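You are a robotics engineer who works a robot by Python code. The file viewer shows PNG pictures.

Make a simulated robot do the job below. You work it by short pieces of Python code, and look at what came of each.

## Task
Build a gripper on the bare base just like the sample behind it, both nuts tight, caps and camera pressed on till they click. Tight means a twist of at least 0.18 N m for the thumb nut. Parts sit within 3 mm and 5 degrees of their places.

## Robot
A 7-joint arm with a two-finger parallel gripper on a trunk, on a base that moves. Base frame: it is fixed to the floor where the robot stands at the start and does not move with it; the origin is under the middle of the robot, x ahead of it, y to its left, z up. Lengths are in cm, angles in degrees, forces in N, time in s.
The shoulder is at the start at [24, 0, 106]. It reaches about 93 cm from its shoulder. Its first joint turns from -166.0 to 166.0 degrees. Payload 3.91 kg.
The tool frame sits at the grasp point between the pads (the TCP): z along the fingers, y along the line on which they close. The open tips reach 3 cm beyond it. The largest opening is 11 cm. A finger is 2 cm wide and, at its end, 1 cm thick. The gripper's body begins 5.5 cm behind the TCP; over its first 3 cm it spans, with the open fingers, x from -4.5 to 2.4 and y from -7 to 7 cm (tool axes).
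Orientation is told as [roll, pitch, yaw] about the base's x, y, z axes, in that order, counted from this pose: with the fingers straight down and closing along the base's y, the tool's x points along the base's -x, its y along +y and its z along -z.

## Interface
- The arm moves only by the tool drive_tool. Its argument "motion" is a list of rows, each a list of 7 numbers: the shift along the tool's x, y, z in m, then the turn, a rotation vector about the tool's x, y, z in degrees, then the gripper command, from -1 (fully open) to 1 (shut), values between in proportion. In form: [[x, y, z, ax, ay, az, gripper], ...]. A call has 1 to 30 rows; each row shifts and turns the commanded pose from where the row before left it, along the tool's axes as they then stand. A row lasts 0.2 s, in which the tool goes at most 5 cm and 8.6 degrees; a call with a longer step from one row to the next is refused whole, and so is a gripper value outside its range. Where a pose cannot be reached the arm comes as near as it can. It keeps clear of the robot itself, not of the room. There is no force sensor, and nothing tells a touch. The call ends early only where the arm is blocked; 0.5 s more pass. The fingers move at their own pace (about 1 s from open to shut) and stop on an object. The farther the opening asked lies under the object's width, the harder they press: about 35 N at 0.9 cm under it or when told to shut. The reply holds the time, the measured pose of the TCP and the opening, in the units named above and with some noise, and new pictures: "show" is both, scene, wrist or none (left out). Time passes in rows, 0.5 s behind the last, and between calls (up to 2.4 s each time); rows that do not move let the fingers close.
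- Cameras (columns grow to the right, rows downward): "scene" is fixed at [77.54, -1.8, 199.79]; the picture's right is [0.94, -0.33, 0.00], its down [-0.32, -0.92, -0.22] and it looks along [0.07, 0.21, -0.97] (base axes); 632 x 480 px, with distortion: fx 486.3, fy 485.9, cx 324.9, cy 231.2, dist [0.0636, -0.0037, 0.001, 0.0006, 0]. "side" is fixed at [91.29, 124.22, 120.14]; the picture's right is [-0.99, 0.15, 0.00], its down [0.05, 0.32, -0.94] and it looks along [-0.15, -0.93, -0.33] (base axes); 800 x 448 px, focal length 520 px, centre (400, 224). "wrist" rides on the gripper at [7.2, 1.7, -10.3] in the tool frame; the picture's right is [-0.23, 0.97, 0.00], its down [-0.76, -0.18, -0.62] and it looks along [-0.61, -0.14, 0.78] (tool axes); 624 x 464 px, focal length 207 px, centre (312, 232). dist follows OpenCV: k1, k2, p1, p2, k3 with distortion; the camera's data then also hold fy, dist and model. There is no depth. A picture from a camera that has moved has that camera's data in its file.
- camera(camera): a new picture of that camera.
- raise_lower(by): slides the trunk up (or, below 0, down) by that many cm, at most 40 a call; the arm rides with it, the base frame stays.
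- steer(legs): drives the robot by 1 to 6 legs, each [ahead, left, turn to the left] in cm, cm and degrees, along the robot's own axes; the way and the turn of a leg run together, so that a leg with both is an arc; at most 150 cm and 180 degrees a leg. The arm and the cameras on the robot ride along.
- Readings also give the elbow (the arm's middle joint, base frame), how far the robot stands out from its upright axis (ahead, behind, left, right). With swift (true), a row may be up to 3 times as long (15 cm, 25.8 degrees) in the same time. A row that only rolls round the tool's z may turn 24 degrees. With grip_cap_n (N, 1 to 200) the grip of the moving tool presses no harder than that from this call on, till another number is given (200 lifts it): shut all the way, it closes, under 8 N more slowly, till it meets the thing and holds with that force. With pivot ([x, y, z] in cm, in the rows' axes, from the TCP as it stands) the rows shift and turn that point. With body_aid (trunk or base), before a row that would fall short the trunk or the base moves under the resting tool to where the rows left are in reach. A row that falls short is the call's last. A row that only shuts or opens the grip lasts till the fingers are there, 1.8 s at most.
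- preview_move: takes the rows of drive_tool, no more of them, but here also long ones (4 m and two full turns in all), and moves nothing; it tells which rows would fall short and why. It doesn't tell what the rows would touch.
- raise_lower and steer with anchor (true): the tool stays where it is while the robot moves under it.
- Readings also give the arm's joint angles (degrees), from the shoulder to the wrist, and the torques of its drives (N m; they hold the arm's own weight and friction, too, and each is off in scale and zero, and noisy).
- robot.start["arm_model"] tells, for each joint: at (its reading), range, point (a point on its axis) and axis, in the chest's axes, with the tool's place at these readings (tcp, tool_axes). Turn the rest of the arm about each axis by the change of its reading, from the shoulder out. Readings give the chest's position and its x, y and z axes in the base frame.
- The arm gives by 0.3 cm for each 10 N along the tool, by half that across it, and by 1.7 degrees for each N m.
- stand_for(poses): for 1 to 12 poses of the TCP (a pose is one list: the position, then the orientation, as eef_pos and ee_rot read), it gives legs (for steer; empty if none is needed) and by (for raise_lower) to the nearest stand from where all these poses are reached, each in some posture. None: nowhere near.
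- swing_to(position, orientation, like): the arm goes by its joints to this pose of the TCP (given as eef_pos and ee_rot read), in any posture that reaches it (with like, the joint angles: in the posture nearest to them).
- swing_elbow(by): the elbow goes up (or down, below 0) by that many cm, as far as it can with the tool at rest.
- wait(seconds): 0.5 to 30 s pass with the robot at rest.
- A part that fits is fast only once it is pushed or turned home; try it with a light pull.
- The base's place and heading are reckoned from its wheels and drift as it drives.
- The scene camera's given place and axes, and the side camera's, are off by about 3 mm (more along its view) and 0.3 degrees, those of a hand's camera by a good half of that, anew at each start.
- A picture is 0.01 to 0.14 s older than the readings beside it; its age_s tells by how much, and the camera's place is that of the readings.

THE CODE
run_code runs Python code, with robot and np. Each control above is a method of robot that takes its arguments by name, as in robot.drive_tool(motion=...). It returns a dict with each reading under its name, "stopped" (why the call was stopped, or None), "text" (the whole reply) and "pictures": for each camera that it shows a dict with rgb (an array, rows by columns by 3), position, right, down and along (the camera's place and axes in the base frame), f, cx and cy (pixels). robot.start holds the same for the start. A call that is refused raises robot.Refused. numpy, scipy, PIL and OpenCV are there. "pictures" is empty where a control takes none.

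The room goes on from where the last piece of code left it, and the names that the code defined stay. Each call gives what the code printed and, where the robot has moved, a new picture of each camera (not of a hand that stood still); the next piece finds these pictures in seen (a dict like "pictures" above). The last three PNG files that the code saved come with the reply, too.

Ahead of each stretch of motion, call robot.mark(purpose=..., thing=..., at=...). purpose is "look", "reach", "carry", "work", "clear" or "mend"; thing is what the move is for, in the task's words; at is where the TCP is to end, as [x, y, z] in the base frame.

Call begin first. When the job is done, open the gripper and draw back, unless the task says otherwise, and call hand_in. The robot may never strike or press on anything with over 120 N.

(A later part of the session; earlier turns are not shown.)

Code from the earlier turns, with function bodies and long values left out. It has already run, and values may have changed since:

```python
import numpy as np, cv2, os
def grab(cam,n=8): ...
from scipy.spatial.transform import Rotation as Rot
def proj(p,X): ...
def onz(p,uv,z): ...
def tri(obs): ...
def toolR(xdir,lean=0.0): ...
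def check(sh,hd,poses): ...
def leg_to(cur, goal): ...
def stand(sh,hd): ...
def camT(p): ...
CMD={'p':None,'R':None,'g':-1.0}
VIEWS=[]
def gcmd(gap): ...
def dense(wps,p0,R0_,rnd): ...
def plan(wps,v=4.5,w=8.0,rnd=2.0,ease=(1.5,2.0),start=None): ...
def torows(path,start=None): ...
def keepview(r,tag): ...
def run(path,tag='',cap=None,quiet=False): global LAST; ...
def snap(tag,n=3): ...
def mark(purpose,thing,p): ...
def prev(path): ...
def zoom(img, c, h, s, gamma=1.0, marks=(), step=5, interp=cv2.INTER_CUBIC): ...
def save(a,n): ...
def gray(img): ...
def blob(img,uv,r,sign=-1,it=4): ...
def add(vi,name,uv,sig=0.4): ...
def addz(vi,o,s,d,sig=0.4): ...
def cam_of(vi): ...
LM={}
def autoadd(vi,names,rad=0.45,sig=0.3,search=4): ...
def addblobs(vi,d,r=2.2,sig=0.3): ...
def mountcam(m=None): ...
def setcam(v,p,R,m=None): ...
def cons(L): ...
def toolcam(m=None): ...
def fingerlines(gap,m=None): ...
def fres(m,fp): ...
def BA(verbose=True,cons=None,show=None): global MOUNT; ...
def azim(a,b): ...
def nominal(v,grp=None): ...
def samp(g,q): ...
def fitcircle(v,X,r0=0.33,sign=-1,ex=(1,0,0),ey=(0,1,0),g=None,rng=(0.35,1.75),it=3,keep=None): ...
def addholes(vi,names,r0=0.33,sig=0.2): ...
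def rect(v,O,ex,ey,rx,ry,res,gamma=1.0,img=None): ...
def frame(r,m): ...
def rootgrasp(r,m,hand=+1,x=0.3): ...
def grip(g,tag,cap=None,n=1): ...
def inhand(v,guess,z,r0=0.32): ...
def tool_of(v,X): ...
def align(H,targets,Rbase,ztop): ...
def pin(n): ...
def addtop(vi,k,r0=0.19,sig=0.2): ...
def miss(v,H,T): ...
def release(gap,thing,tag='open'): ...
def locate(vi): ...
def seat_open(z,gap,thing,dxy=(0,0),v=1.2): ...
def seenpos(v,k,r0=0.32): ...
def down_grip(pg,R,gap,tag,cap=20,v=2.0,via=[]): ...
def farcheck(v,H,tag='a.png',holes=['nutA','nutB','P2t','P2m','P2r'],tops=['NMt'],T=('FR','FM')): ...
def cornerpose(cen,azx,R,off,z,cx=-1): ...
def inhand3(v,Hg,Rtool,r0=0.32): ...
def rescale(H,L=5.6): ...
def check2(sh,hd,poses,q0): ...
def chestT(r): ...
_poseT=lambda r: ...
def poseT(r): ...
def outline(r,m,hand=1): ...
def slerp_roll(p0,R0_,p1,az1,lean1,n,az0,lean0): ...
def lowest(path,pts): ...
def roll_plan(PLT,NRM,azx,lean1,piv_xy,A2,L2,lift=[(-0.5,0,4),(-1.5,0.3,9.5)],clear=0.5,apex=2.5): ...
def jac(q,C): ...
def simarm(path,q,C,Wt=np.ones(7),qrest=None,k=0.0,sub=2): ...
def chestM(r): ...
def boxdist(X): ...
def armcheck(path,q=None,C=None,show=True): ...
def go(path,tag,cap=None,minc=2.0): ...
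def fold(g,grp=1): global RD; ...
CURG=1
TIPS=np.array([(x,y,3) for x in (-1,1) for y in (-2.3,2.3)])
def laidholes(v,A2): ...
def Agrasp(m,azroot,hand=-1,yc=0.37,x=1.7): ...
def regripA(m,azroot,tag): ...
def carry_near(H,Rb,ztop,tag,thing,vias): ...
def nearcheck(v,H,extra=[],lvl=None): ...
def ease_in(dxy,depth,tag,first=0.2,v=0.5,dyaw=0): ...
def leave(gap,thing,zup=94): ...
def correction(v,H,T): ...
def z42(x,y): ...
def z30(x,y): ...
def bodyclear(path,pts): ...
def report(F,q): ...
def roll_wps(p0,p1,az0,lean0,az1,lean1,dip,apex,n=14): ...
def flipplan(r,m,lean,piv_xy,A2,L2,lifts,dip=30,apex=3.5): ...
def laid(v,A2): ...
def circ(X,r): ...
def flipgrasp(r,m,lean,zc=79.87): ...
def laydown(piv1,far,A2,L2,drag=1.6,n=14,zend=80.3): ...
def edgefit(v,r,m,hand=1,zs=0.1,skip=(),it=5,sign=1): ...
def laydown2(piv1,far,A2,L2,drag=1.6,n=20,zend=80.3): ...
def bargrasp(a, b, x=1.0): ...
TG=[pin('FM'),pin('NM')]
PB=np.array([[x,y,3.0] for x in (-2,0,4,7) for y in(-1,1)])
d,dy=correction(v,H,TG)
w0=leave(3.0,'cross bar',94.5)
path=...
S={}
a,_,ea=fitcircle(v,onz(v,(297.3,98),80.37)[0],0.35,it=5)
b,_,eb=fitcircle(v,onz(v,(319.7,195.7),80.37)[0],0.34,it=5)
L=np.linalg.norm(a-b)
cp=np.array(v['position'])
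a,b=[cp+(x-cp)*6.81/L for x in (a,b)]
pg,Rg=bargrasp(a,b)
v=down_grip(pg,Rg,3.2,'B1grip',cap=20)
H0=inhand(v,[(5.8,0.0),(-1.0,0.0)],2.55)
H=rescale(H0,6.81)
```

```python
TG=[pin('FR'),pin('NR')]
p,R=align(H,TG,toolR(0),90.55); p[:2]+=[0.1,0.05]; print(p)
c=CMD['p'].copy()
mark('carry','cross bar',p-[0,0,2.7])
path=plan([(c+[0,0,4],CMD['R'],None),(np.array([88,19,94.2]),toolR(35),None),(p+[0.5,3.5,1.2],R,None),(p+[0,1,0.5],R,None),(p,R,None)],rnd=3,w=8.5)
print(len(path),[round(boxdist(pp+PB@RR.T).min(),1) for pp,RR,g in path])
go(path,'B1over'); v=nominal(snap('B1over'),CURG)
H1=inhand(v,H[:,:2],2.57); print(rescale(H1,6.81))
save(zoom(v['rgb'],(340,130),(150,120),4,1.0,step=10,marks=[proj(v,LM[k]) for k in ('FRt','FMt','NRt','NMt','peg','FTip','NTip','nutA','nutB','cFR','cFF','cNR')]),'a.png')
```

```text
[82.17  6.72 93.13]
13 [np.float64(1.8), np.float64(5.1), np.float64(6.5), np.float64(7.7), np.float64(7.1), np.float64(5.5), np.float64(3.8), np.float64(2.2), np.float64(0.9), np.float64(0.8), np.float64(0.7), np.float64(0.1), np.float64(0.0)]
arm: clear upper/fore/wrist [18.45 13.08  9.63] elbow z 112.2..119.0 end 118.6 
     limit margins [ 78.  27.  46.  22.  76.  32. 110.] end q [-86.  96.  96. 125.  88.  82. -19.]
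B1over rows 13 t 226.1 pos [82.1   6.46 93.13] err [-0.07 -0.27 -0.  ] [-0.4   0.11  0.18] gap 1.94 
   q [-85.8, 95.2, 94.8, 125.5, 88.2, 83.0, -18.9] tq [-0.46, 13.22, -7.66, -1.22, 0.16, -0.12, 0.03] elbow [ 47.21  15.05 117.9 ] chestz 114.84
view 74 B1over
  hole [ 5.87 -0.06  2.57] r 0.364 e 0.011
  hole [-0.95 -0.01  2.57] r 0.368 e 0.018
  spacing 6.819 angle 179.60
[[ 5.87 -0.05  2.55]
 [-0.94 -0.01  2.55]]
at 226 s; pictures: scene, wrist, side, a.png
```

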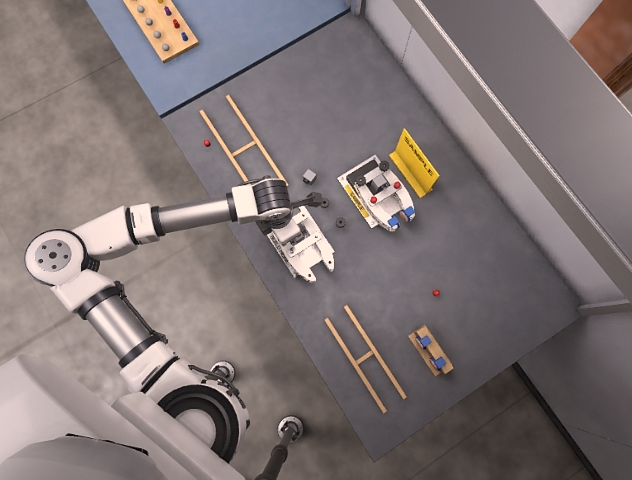

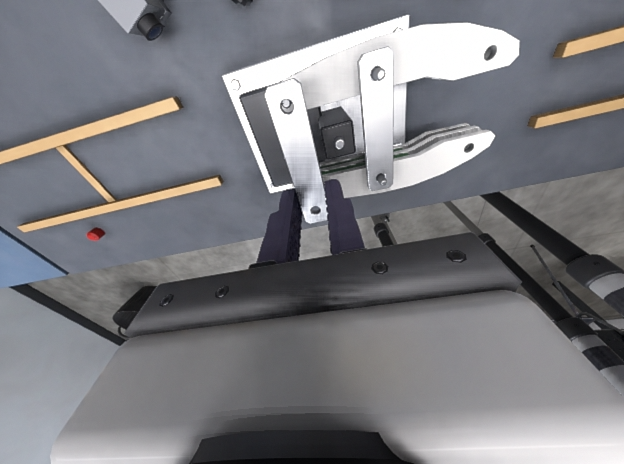

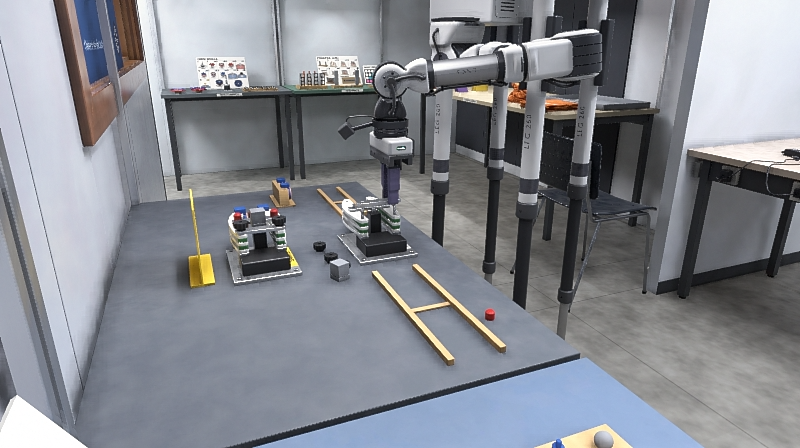

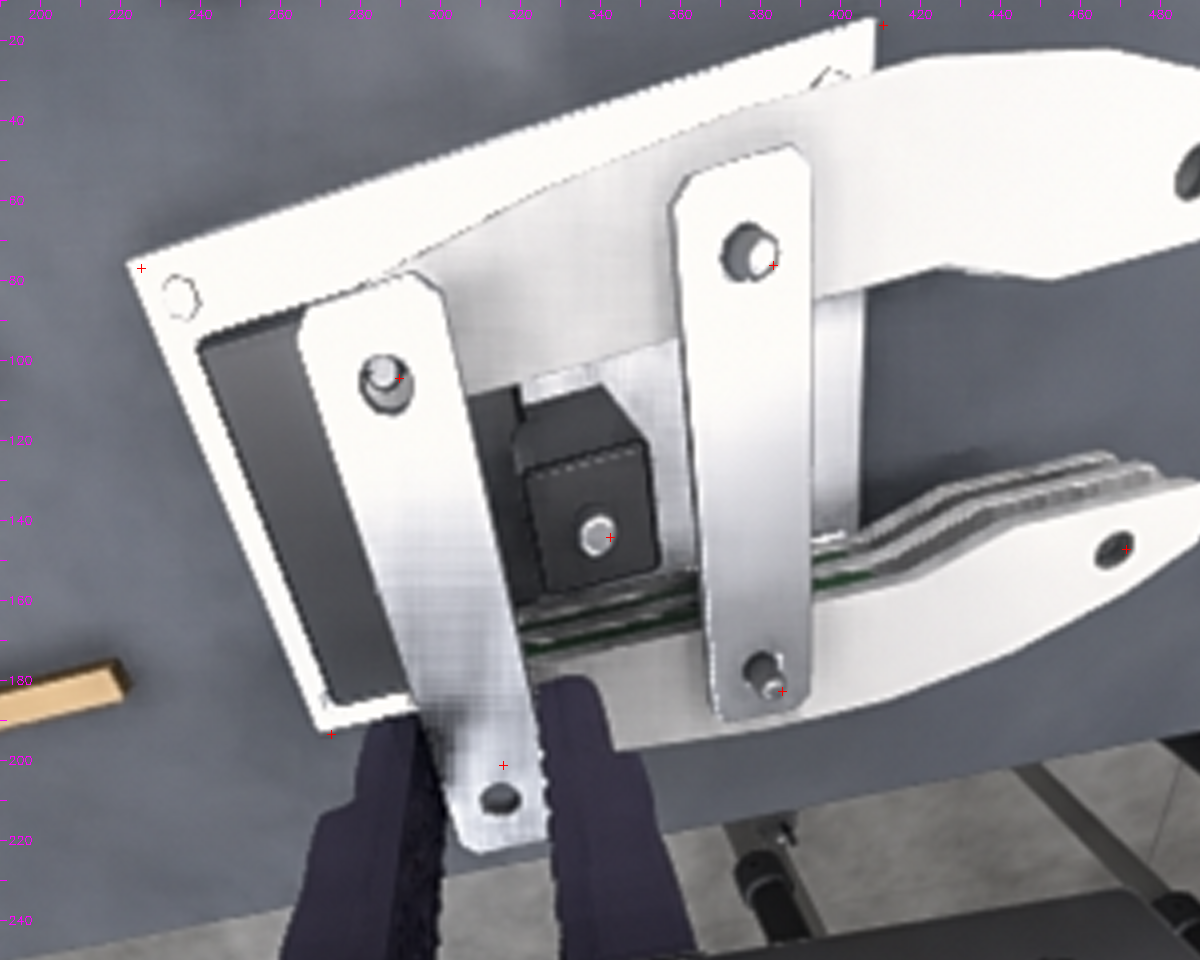

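```python
vi=len(VIEWS)-1; v['sp']=0.2
addz(vi,(190,10),4,dict(FRt=(384,372),FMt=(762,256),NMt=(772,686),peg=(597,536),cFR=(127,261,0.6),cFF=(875,18,0.8),cNR=(319,732,0.6)))
locate(vi)
for rep in range(2):
    addtop(vi,'FRt',0.21); addtop(vi,'FMt',0.19);addtop(vi,'NMt',0.19); addtop(vi,'peg',0.3,sig=0.3); locate(vi)
H=rescale(H1,6.81)
e=miss(v,H,TG)
def holeuv(v,X,r=0.33): return proj(v,fitcircle(v,X,r,it=6)[0])[0]
for k in('FTip','NTip'):
    ob=[(VIEWS[i],holeuv(VIEWS[i],LM[k])) for i in ((64,69,74) if k=='FTip' else (69,74))]
    print(k,tri(ob))
```

```text
locate 74 [-0.15 -0.19 -0.08 -0.11  0.07  0.1 ] res {'FRt': [-0.2, -0.3], 'FMt': [-0.3, 0.3], 'NMt': [0.1, 0.6], 'peg': [0.3, -0.7], 'cFR': [0.2, 0.0], 'cFF': [-0.1, -0.2], 'cNR': [0.8, 0.1]}
74 FRt [-0.01  0.01  0.  ] r 0.186 e 0.016 True
74 FMt [ 0.01 -0.01  0.  ] r 0.179 e 0.014 True
74 NMt [-0.01  0.01  0.  ] r 0.185 e 0.034 True
74 peg [-0.03  0.02  0.  ] r 0.317 e 0.016 True
locate 74 [-0.16 -0.2  -0.13 -0.09  0.08  0.1 ] res {'cFR': [-0.0, 0.0], 'cFF': [0.0, -0.3], 'cNR': [0.7, 0.2], 'FRt': [-0.1, -0.2], 'FMt': [-0.1, 0.3], 'NMt': [0.2, 0.1], 'peg': [0.2, -0.4]}
74 FRt [-0.01 -0.    0.  ] r 0.186 e 0.016 True
74 FMt [ 0.01 -0.01  0.  ] r 0.178 e 0.014 True
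74 NMt [0.01 0.02 0.  ] r 0.184 e 0.034 True
74 peg [-0.02  0.02  0.  ] r 0.316 e 0.016 True
locate 74 [-0.16 -0.2  -0.13 -0.09  0.08  0.1 ] res {'cFR': [-0.0, 0.0], 'cFF': [0.0, -0.3], 'cNR': [0.7, 0.2], 'FRt': [-0.1, -0.2], 'FMt': [-0.1, 0.3], 'NMt': [0.2, 0.1], 'peg': [0.2, -0.4]}
holes [[87.89  6.48 90.44]
 [81.08  6.54 90.45]] 
pin-hole [0.05 0.16 0.05 0.15] yaw err 0.05
FTip (array([87.25, -5.8 , 87.01]), [array([-0.1,  0.3]), array([-0.3,  0.6]), array([-0. , -0.9])])
NTip (array([81.41, -5.92, 86.73]), [array([0. , 0.3]), array([-0. , -0.3])])
at 226 s; pictures: none, as the robot has not moved
```

```python
d,dy=correction(v,H,TG)
v=ease_in(d*0.95,1.7,'B1in',first=0.12,dyaw=dy*0.7)
print(inhand(v,H[:,:2],2.55))
save(zoom(v['rgb'],(320,150),(110,100),5,1.0,step=10,marks=[proj(toolcam(),h) for h in H]),'a.png')
```

```text
correct [0.05 0.16] yaw 0.05 z [90.44 90.45]
B1in rows 6 t 227.7 pos [82.05  6.74 91.32] err [-0.17 -0.14 -0.11] [-0.4   0.11  0.35] gap 1.94 
   q [-85.6, 94.0, 97.1, 125.1, 90.4, 81.8, -18.8] tq [-0.03, 14.13, -7.9, -1.53, 0.12, -0.1, 0.0] elbow [ 47.07  15.09 116.93] chestz 114.84
view 75 B1in
  hole [ 5.87 -0.05  2.55] r 0.368 e 0.010
  hole [-0.95  0.    2.55] r 0.374 e 0.100
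  spacing 6.819 angle 179.58
[[ 5.87 -0.05  2.55]
 [-0.95  0.    2.55]]
at 228 s; pictures: scene, wrist, side, a.png
```

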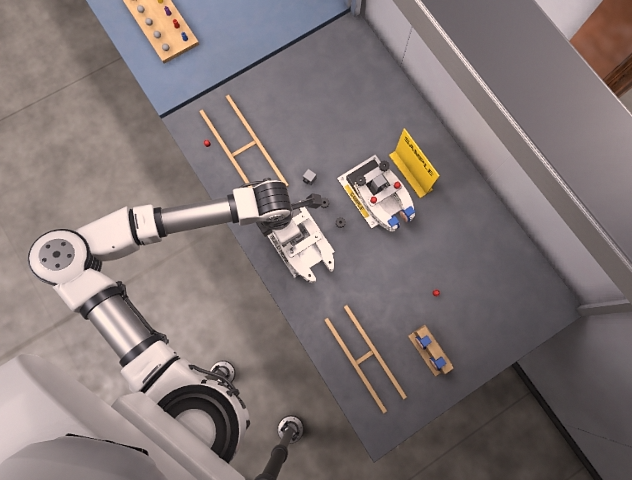

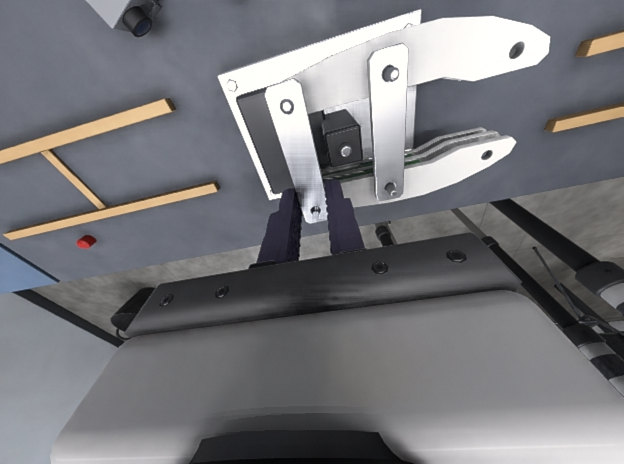

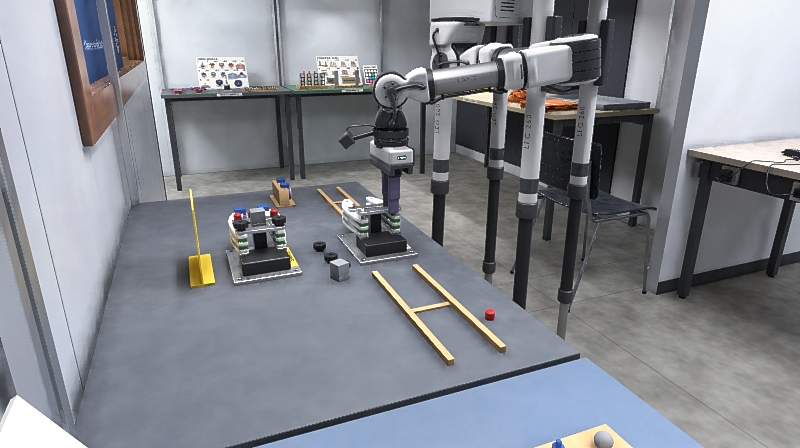

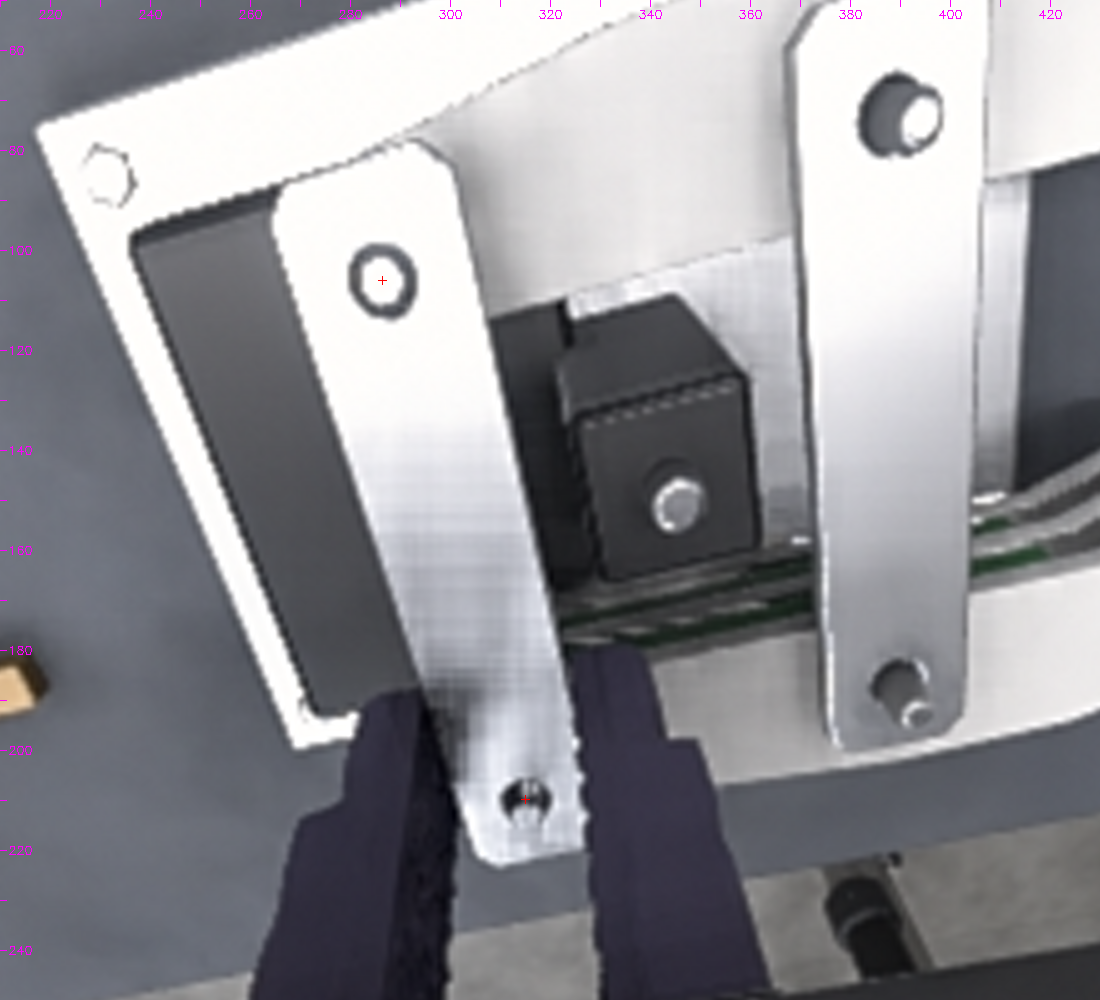

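```python
v=seat_open(90.42,3.0,'cross bar')
pg=LM['nutB'].copy(); pg[2]=83.25; Rg=toolR(12)
w0=leave(3.0,'cross bar',94.3)
mark('reach','thumb nut',pg)
path=plan([w0,(np.array([93.5,3,94.3]),toolR(8),gcmd(4.2)),(pg+[0,0,7],Rg,None),(pg+[0,0,2.5],Rg,None)],rnd=2.5,w=8.5)
def tooldist(path,P):
    # least distance from points P (table frame) to the hand's boxes
    bx=[((-4.5,2.4),(-7,7),(-8.5,-5.5)),((-5,5),(-7.5,7.5),(-20,-8.5)),((2.4,10.6),(-1,4.5),(-14,-8.6))]; out=[]
    for p,R,g in path:
        gap=(1-g)*5.5; B=bx+[((-1,1),(gap/2,gap/2+1.2),(-5.5,3)),((-1,1),(-gap/2-1.2,-gap/2),(-5.5,3))]
        Q=(P-p)@R; out.append(min(np.linalg.norm(np.maximum(0,np.maximum(np.array(b)[:,0]-Q,Q-np.array(b)[:,1])),axis=1).min() for b in B))
    return np.round(out,1)
OBST=np.array([LM[k] for k in('FRt','FMt','NRt','NMt','peg')]+[[89.6,y,87.2] for y in(-2,1,4,7)]+[[102.6,y,z] for y in(-4,-1,1,4,6.6,8) for z in (87.2,89.2)]+[[106,y,90.4] for y in (2,4,5.5)])
print(tooldist(path+[(pg,Rg,gcmd(4.2))],OBST))
go(path,'nutBhover'); v=nominal(snap('nutBhover'),CURG)
for k in('nutA','nutB'): print(k,fitcircle(v,LM[k],0.33,it=5),LM[k])
save(zoom(v['rgb'],(280,150),(130,110),4,0.7,step=10,marks=[proj(v,LM[k]) for k in('nutA','nutB')]),'a.png')
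```

```text
seat rows 3 t 228.7 pos [82.09  6.8  90.37] err [-0.13 -0.07 -0.05] [-0.3   0.    0.05] gap 1.94 
   q [-85.4, 93.4, 98.3, 124.9, 91.6, 81.1, -18.8] tq [0.09, 14.32, -7.28, -0.95, -0.05, 0.06, -0.12] elbow [ 47.    15.35 116.38] chestz 114.85
view 76 seat
open rows 1 t 229.4 pos [82.09  6.78 90.35] err [-0.13 -0.09 -0.07] [-0.4   0.01  0.05] gap 3.05 
   q [-85.4, 93.4, 98.4, 124.9, 91.6, 81.1, -18.9] tq [-0.82, 13.3, -7.15, -1.56, 0.05, -0.02, 0.01] elbow [ 47.    15.35 116.38] chestz 114.84
[1.3 3.2 2.1 4.2 4.3 3.8 2.9 1.4]
arm: clear upper/fore/wrist [20.3   9.15  3.31] elbow z 113.6..118.4 end 113.6 
     limit margins [ 79.  28.  45.  22.  70.  31. 133.] end q [-61.  89. 102. 107.  94.  79. -39.]
nutBhover rows 7 t 231.3 pos [95.6   2.05 85.65] err [-0.09  0.02 -0.1 ] [-0.59 -0.13  0.3 ] gap 4.26 
   q [-61.3, 89.3, 102.0, 107.3, 93.9, 78.5, -39.0] tq [-0.26, 15.91, -8.67, -0.15, 0.16, -0.09, -0.01] elbow [ 62.34  14.53 113.56] chestz 114.71
view 77 nutBhover
nutA (array([95.22,  8.74, 81.38]), np.float64(0.346876604050265), 0.009753916049448065) [95.16  8.55 81.38]
nutB (array([95.76,  2.08, 81.39]), np.float64(0.3497393722149034), 0.006251324914481019) [95.69  2.03 81.39]
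at 231 s; pictures: scene, wrist, side, a.png
```

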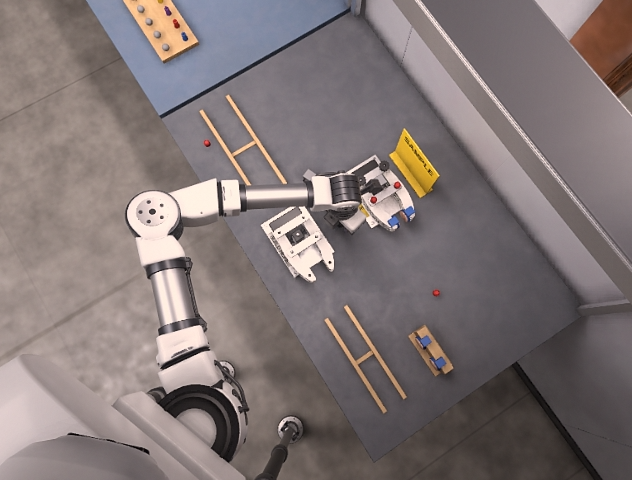

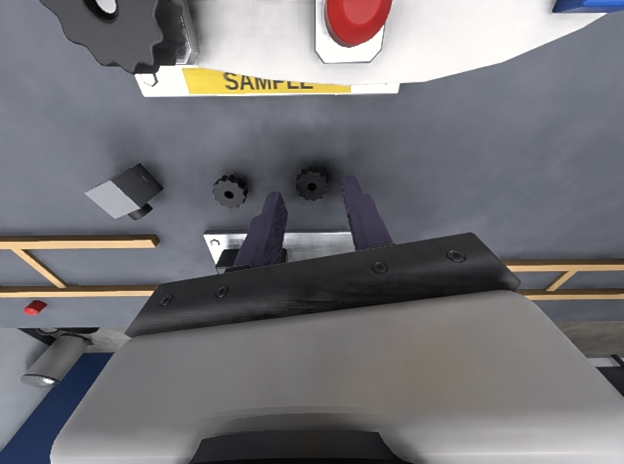

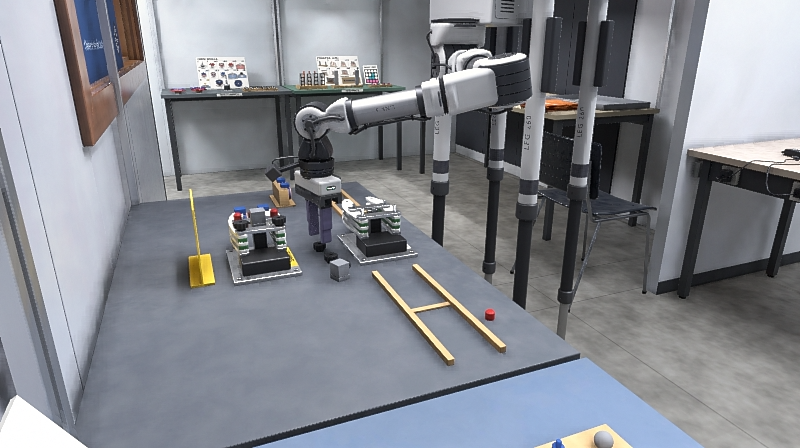

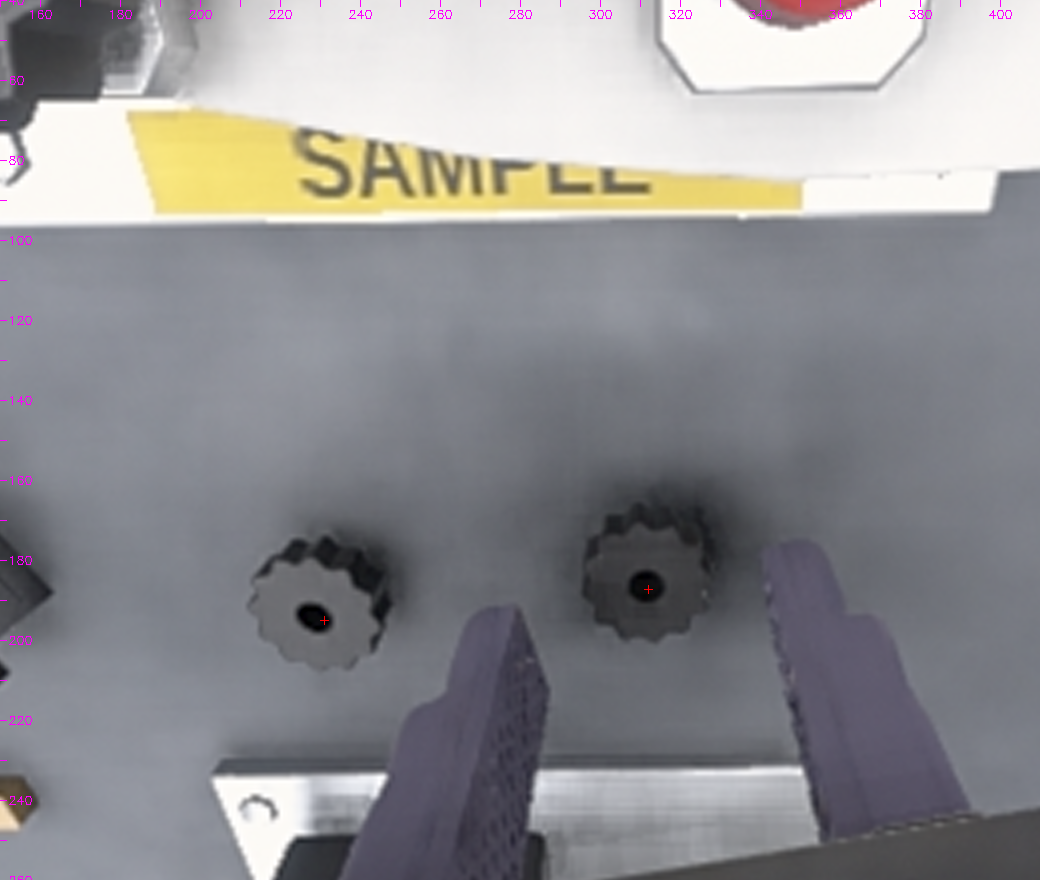

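```python
pg=np.array([95.76,2.08,83.35])
v=down_grip(pg,Rg,3.8,'nutBgrip',cap=20)
Hn=inhand(v,[(0,0)],1.85,0.34)
save(zoom(v['rgb'],(312,205),(60,50),8,0.6,step=10,marks=[proj(toolcam(),h) for h in Hn]),'a.png')
```

```text
nutBgrip rows 5 t 233.3 pos [95.69  2.17 83.15] err [-0.07  0.09 -0.2 ] [-0.49 -0.11  0.3 ] gap 2.48 
   q [-60.7, 87.6, 104.3, 106.1, 96.1, 76.7, -38.9] tq [-0.26, 16.3, -8.55, -0.42, 0.12, 0.0, -0.03] elbow [ 62.77  14.16 111.9 ] chestz 114.72
view 78 nutBgrip
  hole [ 0.02 -0.03  1.85] r 0.357 e 0.010
at 233 s; pictures: scene, wrist, side, a.png
```

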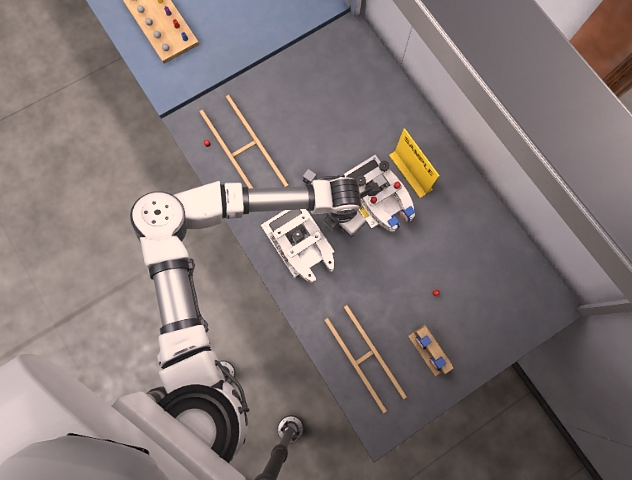

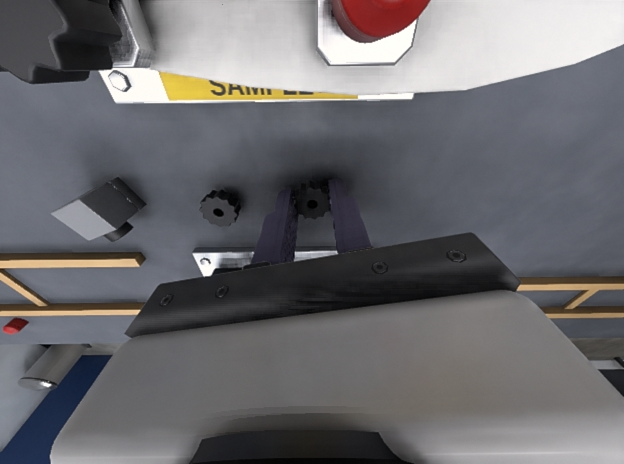

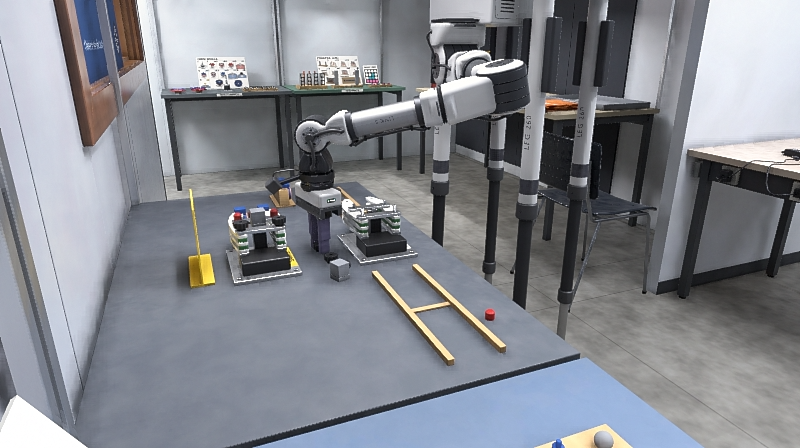

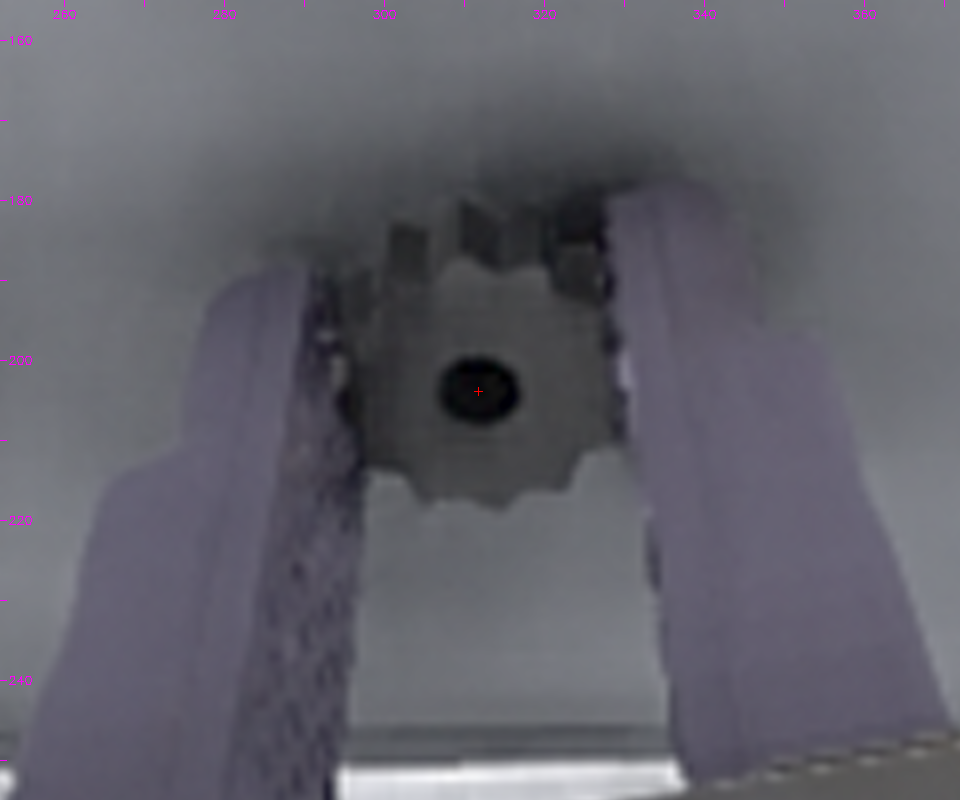

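```python
for vi in (77,78):
    w=VIEWS[vi]; w['sp']=0.25
    q=proj(w,LM['cFR'])[0]; print(q,proj(w,LM['cFF']))
ims=[zoom(VIEWS[vi]['rgb'],(205,235),(30,25),10,1.0,step=5) for vi in(77,78)]
save(np.hstack(ims),'a.png')
for vi in (77,78):
    addholes(vi,['nutA','nutB'],0.35,sig=0.2 ); locate(vi)
print(tool_of(VIEWS[78],LM['nutB']))
```

```text
[205.22 234.07] [[368.04 232.28]]
[195.23 251.8 ] [[374.29 249.95]]
77 nutA [0.06 0.18 0.  ] r 0.347 e 0.010 True
77 nutB [0.07 0.05 0.  ] r 0.350 e 0.006 True
locate 77 [-0.21 -0.05 -0.28 -0.02  0.    0.  ] res {'nutA': [0.0, -0.0], 'nutB': [-0.0, 0.0]}
78 nutA [0.   0.27 0.  ] r 0.350 e 0.009 True
78 nutB [0.02 0.08 0.  ] r 0.361 e 0.010 True
locate 78 [-0.22 -0.08 -0.33 -0.02  0.    0.02] res {'nutA': [0.0, -0.0], 'nutB': [-0.0, 0.0]}
[0.15 0.   1.63]
at 233 s; pictures: a.png
```

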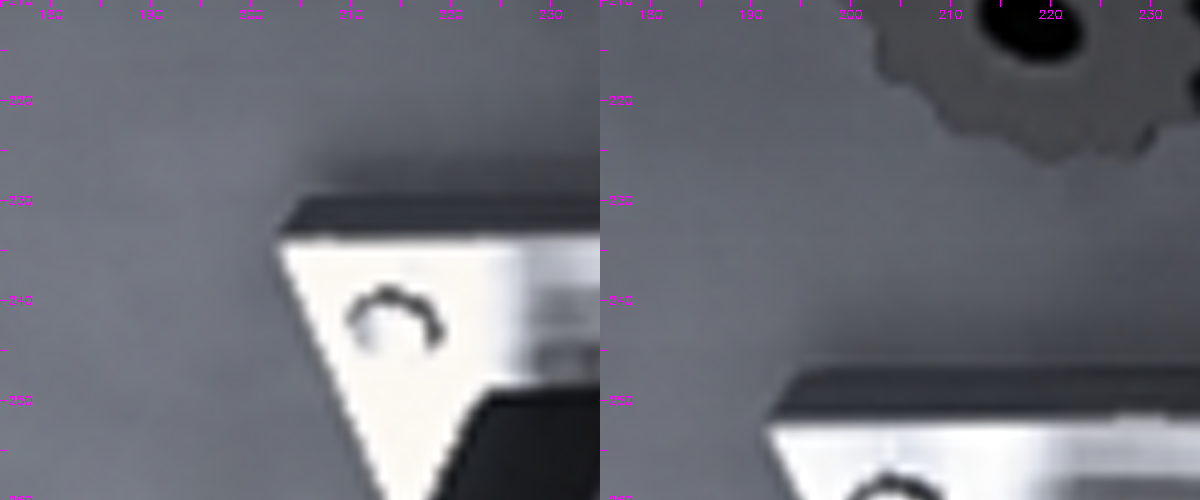

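```python
Hn=np.array([[0.13,0.0,1.66]])
def nutpose(c,az,ztop,Hn): 
    R=toolR(az); return np.array([c[0],c[1],ztop])-R@Hn[0],R
OFF=np.array([0.1,0.12,0])
p,R=nutpose(pin('NR')+OFF,130,91.65,Hn); print(p)
c=CMD['p'].copy()
mark('carry','thumb nut',p-[0,0,2.3])
path=plan([(c+[0,0,5],toolR(14),None),(c+[-1.5,0.5,11.3],toolR(45),None),(p+[2,-0.5,1.3],toolR(122),None),(p,R,None)],rnd=2.5,w=8.5)
print(len(path),tooldist(path,OBST))
go(path,'nutBover'); v=nominal(snap('nutBover'),CURG)
print(inhand(v,[(0.13,0)],1.66,0.35))
save(zoom(v['rgb'],(340,200),(150,120),4,1.0,step=10,marks=[proj(v,LM[k]) for k in ('FRt','FMt','NRt','NMt','peg','FTip','NTip','nutA','cFR','cFF','cNR')]),'a.png')
```

```text
[81.31  6.72 93.31]
17 [2.4 4.8 4.3 4.4 5.  5.1 4.7 4.  3.1 2.7 2.6 2.5 2.8 3.1 2.1 1.4 1.1]
arm: clear upper/fore/wrist [19.84  8.2   2.46] elbow z 113.2..120.2 end 120.0 
     limit margins [77. 25. 44. 21. 69. 31. 23.] end q [ -87.   99.   96.  126.   86.   80. -149.]
nutBover rows 17 t 237.1 pos [81.1   6.68 93.26] err [-0.21 -0.04 -0.05] [-0.14  0.01  0.1 ] gap 2.48 
   q [-87.2, 98.0, 96.2, 127.0, 87.1, 80.1, -149.5] tq [0.2, 13.65, -7.51, -1.6, 0.03, 0.1, 0.0] elbow [ 46.15  14.8  119.56] chestz 115.09
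view 79 nutBover
  hole [0.14 0.   1.66] r 0.349 e 0.019
[[0.14 0.   1.66]]
at 237 s; pictures: scene, wrist, side, a.png
```

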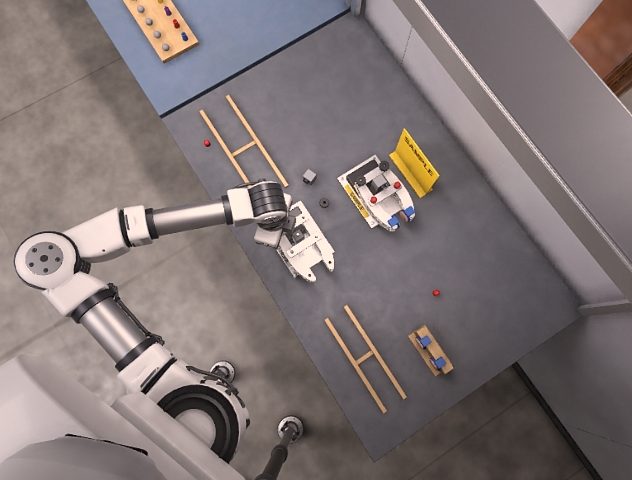

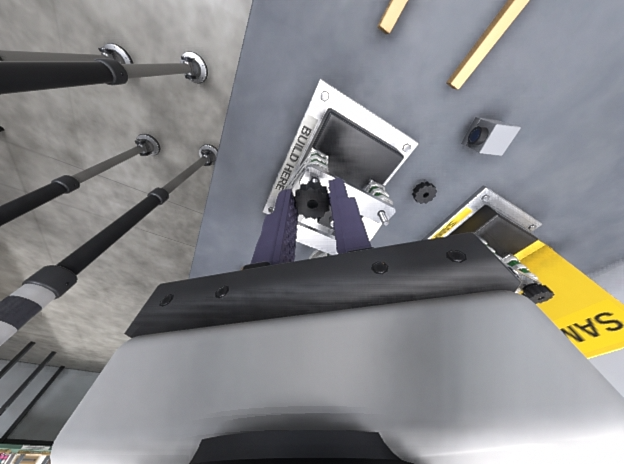

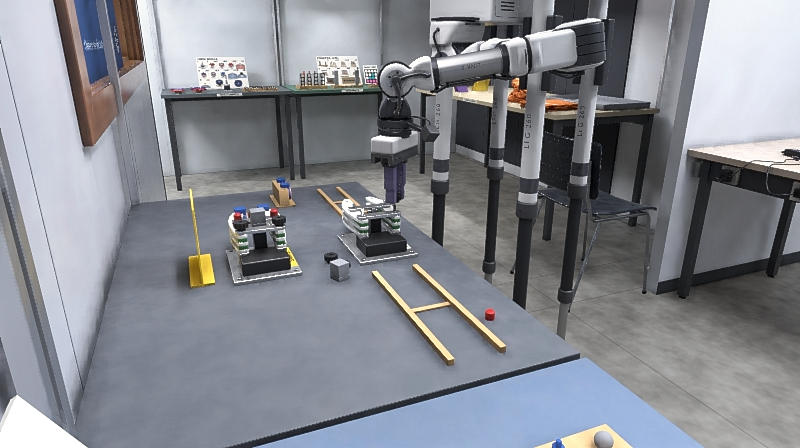

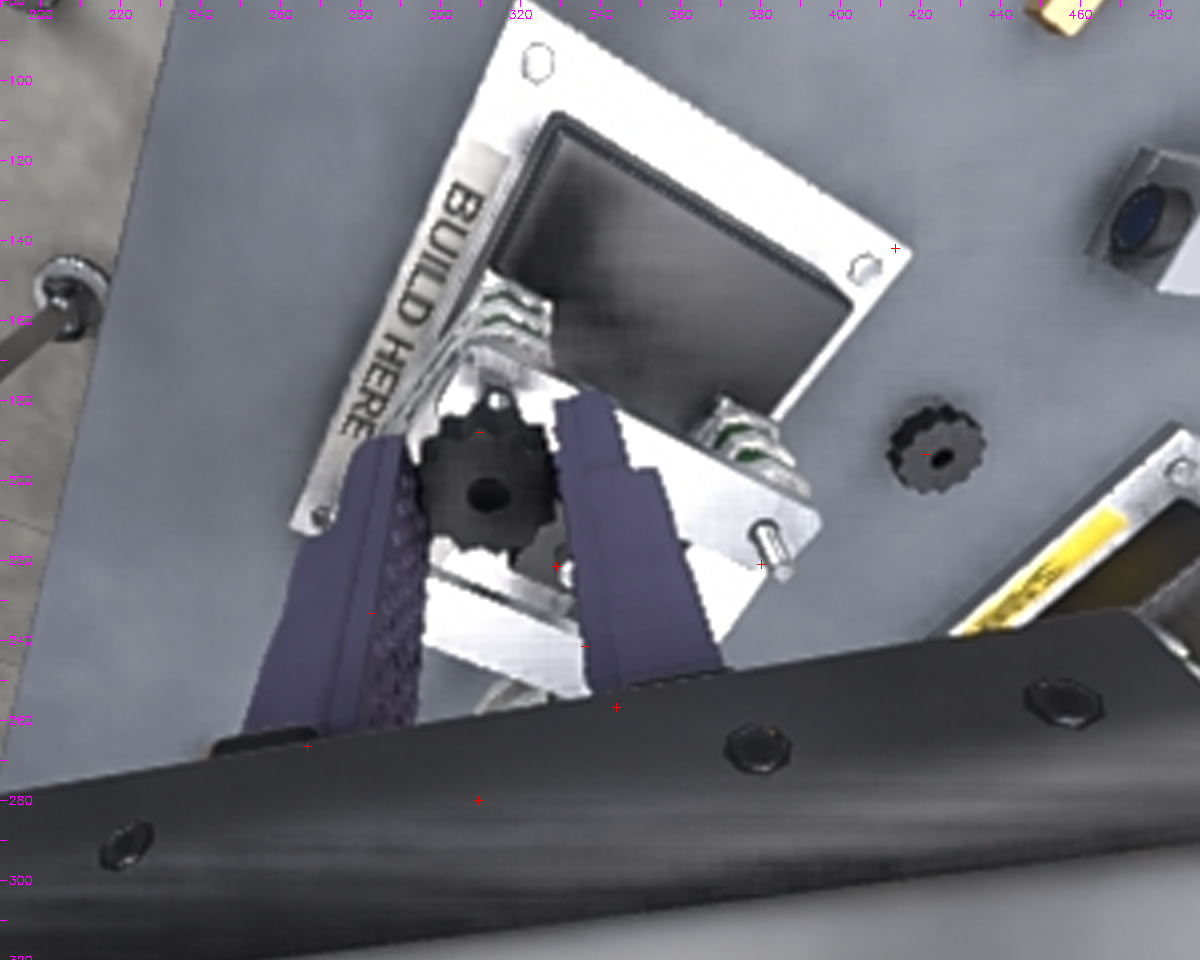

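```python
vi=79; v['sp']=0.25
addz(vi,(190,80),4,dict(FRt=(783,573,0.5),nutA=(941,458),cFR=(913,252,0.5),cNF=(290,523,0.6))); add(vi,'cNR',(321,78.7),0.7)
locate(vi)
addholes(vi,['nutA'],0.35); addtop(vi,'FRt',0.2,sig=0.3); locate(vi)
e=miss(v,Hn,[pin('NR')])
ims=[zoom(v['rgb'],np.round(proj(v,LM[k])[0]),(18,18),9,1.0,step=5,marks=[proj(v,LM[k])]) for k in('FRt','cFR','cNR','cNF')]
bh=LM['NRt']*[1,1,0]+[0,0,87.6]
ims2=[zoom(v['rgb'],(313,183),(18,18),9,1.0,step=5,marks=[proj(v,bh+0.36*np.c_[np.cos(np.linspace(0,6.3,30)),np.sin(np.linspace(0,6.3,30)),np.zeros(30)]),proj(v,LM['NRt'])]),zoom(v['rgb'],(332,222),(18,18),9,1.0,step=5,marks=[proj(v,LM['peg'])]),zoom(v['rgb'],(425,194),(18,18),9,1.0,step=5,marks=[proj(v,LM['nutA'])])]
save(np.vstack([np.hstack(ims),np.hstack(ims2+[ims2[0]*0])]),'a.png')
```

```text
locate 79 [-0.41 -0.18 -0.14 -0.06 -0.03  0.3 ] res {'FRt': [-0.1, -0.7], 'nutA': [0.0, 0.3], 'cFR': [0.3, 0.1], 'cNF': [0.2, 0.5], 'cNR': [-0.9, 0.1]}
79 nutA [0.   0.03 0.  ] r 0.321 e 0.015 True
79 FRt [ 0.06 -0.06  0.  ] r 0.189 e 0.013 True
locate 79 [-0.41 -0.16 -0.19 -0.12 -0.07  0.19] res {'cFR': [0.4, -0.0], 'cNF': [0.2, 0.7], 'cNR': [-1.1, 0.1], 'nutA': [-0.0, 0.2], 'FRt': [-0.0, -0.5]}
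holes [[80.82  6.65 91.46]] 
pin-hole [0.31 0.05] yaw err 0.00
at 237 s; pictures: a.png
```

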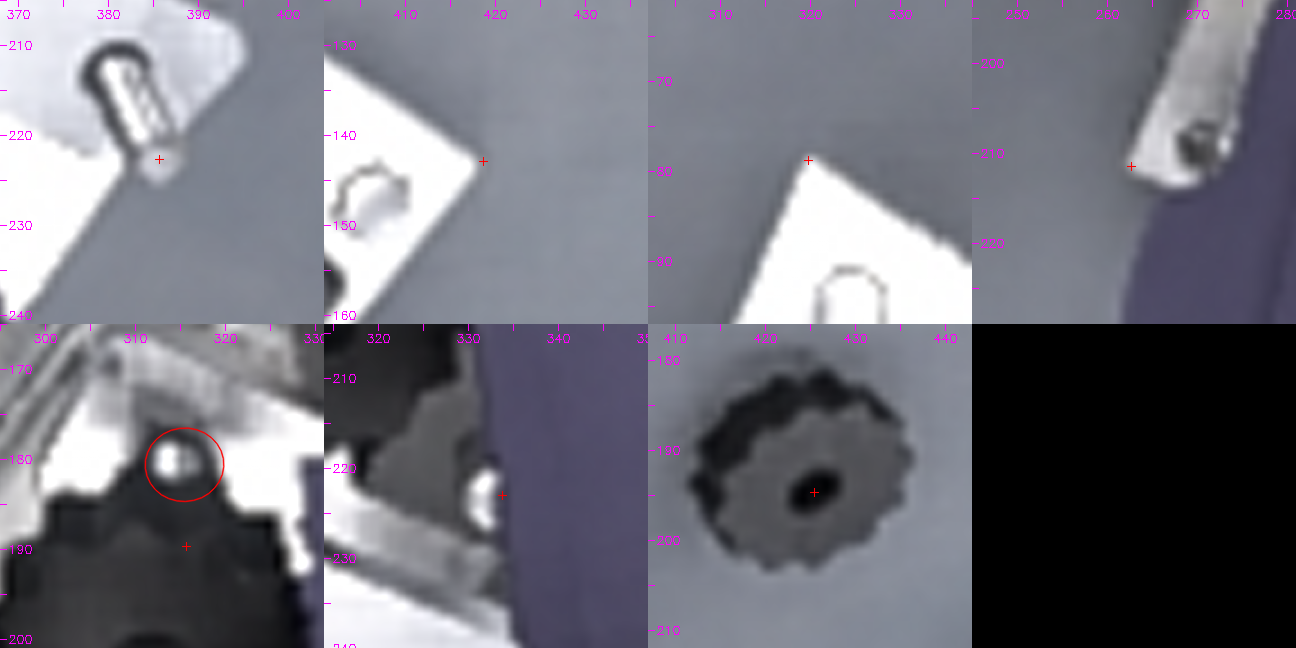

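```python
def tq(n=12):
    rs=[robot.camera(camera='side') for i in range(n)]
    T=np.array([r['joint torques'] for r in rs]); P=np.array([poseT(r)[0] for r in rs]); g=np.mean([r['finger_gap'] for r in rs])
    yaw=np.mean([np.degrees(Rot.from_matrix(poseT(r)[1]@CMD['R'].T).as_rotvec()) for r in rs],0)
    print('tq',T.mean(0),'sd',T.std(0)[[1,6]],'err',P.mean(0)-CMD['p'],'rot',yaw,'gap %.2f'%g,'t',rs[-1]['time']); return T.mean(0)
t0=tq()
v=ease_in(np.array([0.26,0.03]),1.4,'nutBin',first=0.1,v=0.4)
print(inhand(v,[(0.13,0)],1.66,0.35)); tq()
sd=grab('side',4)
save(np.hstack([zoom(v['rgb'],(312,200),(45,40),8,0.7,step=10),zoom(sd['rgb'],(390,200),(30,26.67),12,0.8,step=10)[:640]]),'a.png')
```

```text
Traceback (most recent call last):
  File "code114", line 6, in <module>
    t0=tq()
  File "code114", line 3, in tq
    T=np.array([r['joint torques'] for r in rs]); P=np.array([poseT(r)[0] for r in rs]); g=np.mean([r['finger_gap'] for r in rs])
                ~^^^^^^^^^^^^^^^^^
KeyError: 'joint torques'
at 237 s; pictures: none, as the robot has not moved
```

```python
print(robot.camera(camera='side').keys(), robot.preview_move(motion=[[0,0,0,0,0,0,1]]).keys())
v=ease_in(np.array([0.26,0.03]),1.4,'nutBin',first=0.1,v=0.4)
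print(inhand(v,[(0.13,0)],1.66,0.35))
sd=grab('side',4)
save(np.hstack([zoom(v['rgb'],(312,200),(45,40),8,0.7,step=10),zoom(sd['rgb'],(390,200),(30,27),12,0.8,step=10)[:640]]),'a.png')
```

```text
dict_keys(['stopped', 'text', 'taken', 'pictures']) dict_keys(['stopped', 'text', 'every row is in reach', 'pictures'])
nutBin rows 6 t 238.7 pos [81.27  6.61 91.72] err [-0.3  -0.13 -0.19] [-0.08 -0.06 -0.  ] gap 2.48 
   q [-86.4, 97.2, 98.1, 126.3, 88.8, 79.2, -149.7] tq [0.1, 13.23, -7.52, -1.19, 0.21, -0.37, 0.02] elbow [ 46.93  14.73 118.8 ] chestz 115.08
view 80 nutBin
  hole [0.14 0.02 1.66] r 0.353 e 0.016
[[0.14 0.02 1.66]]
at 239 s; pictures: scene, wrist, side, a.png
```

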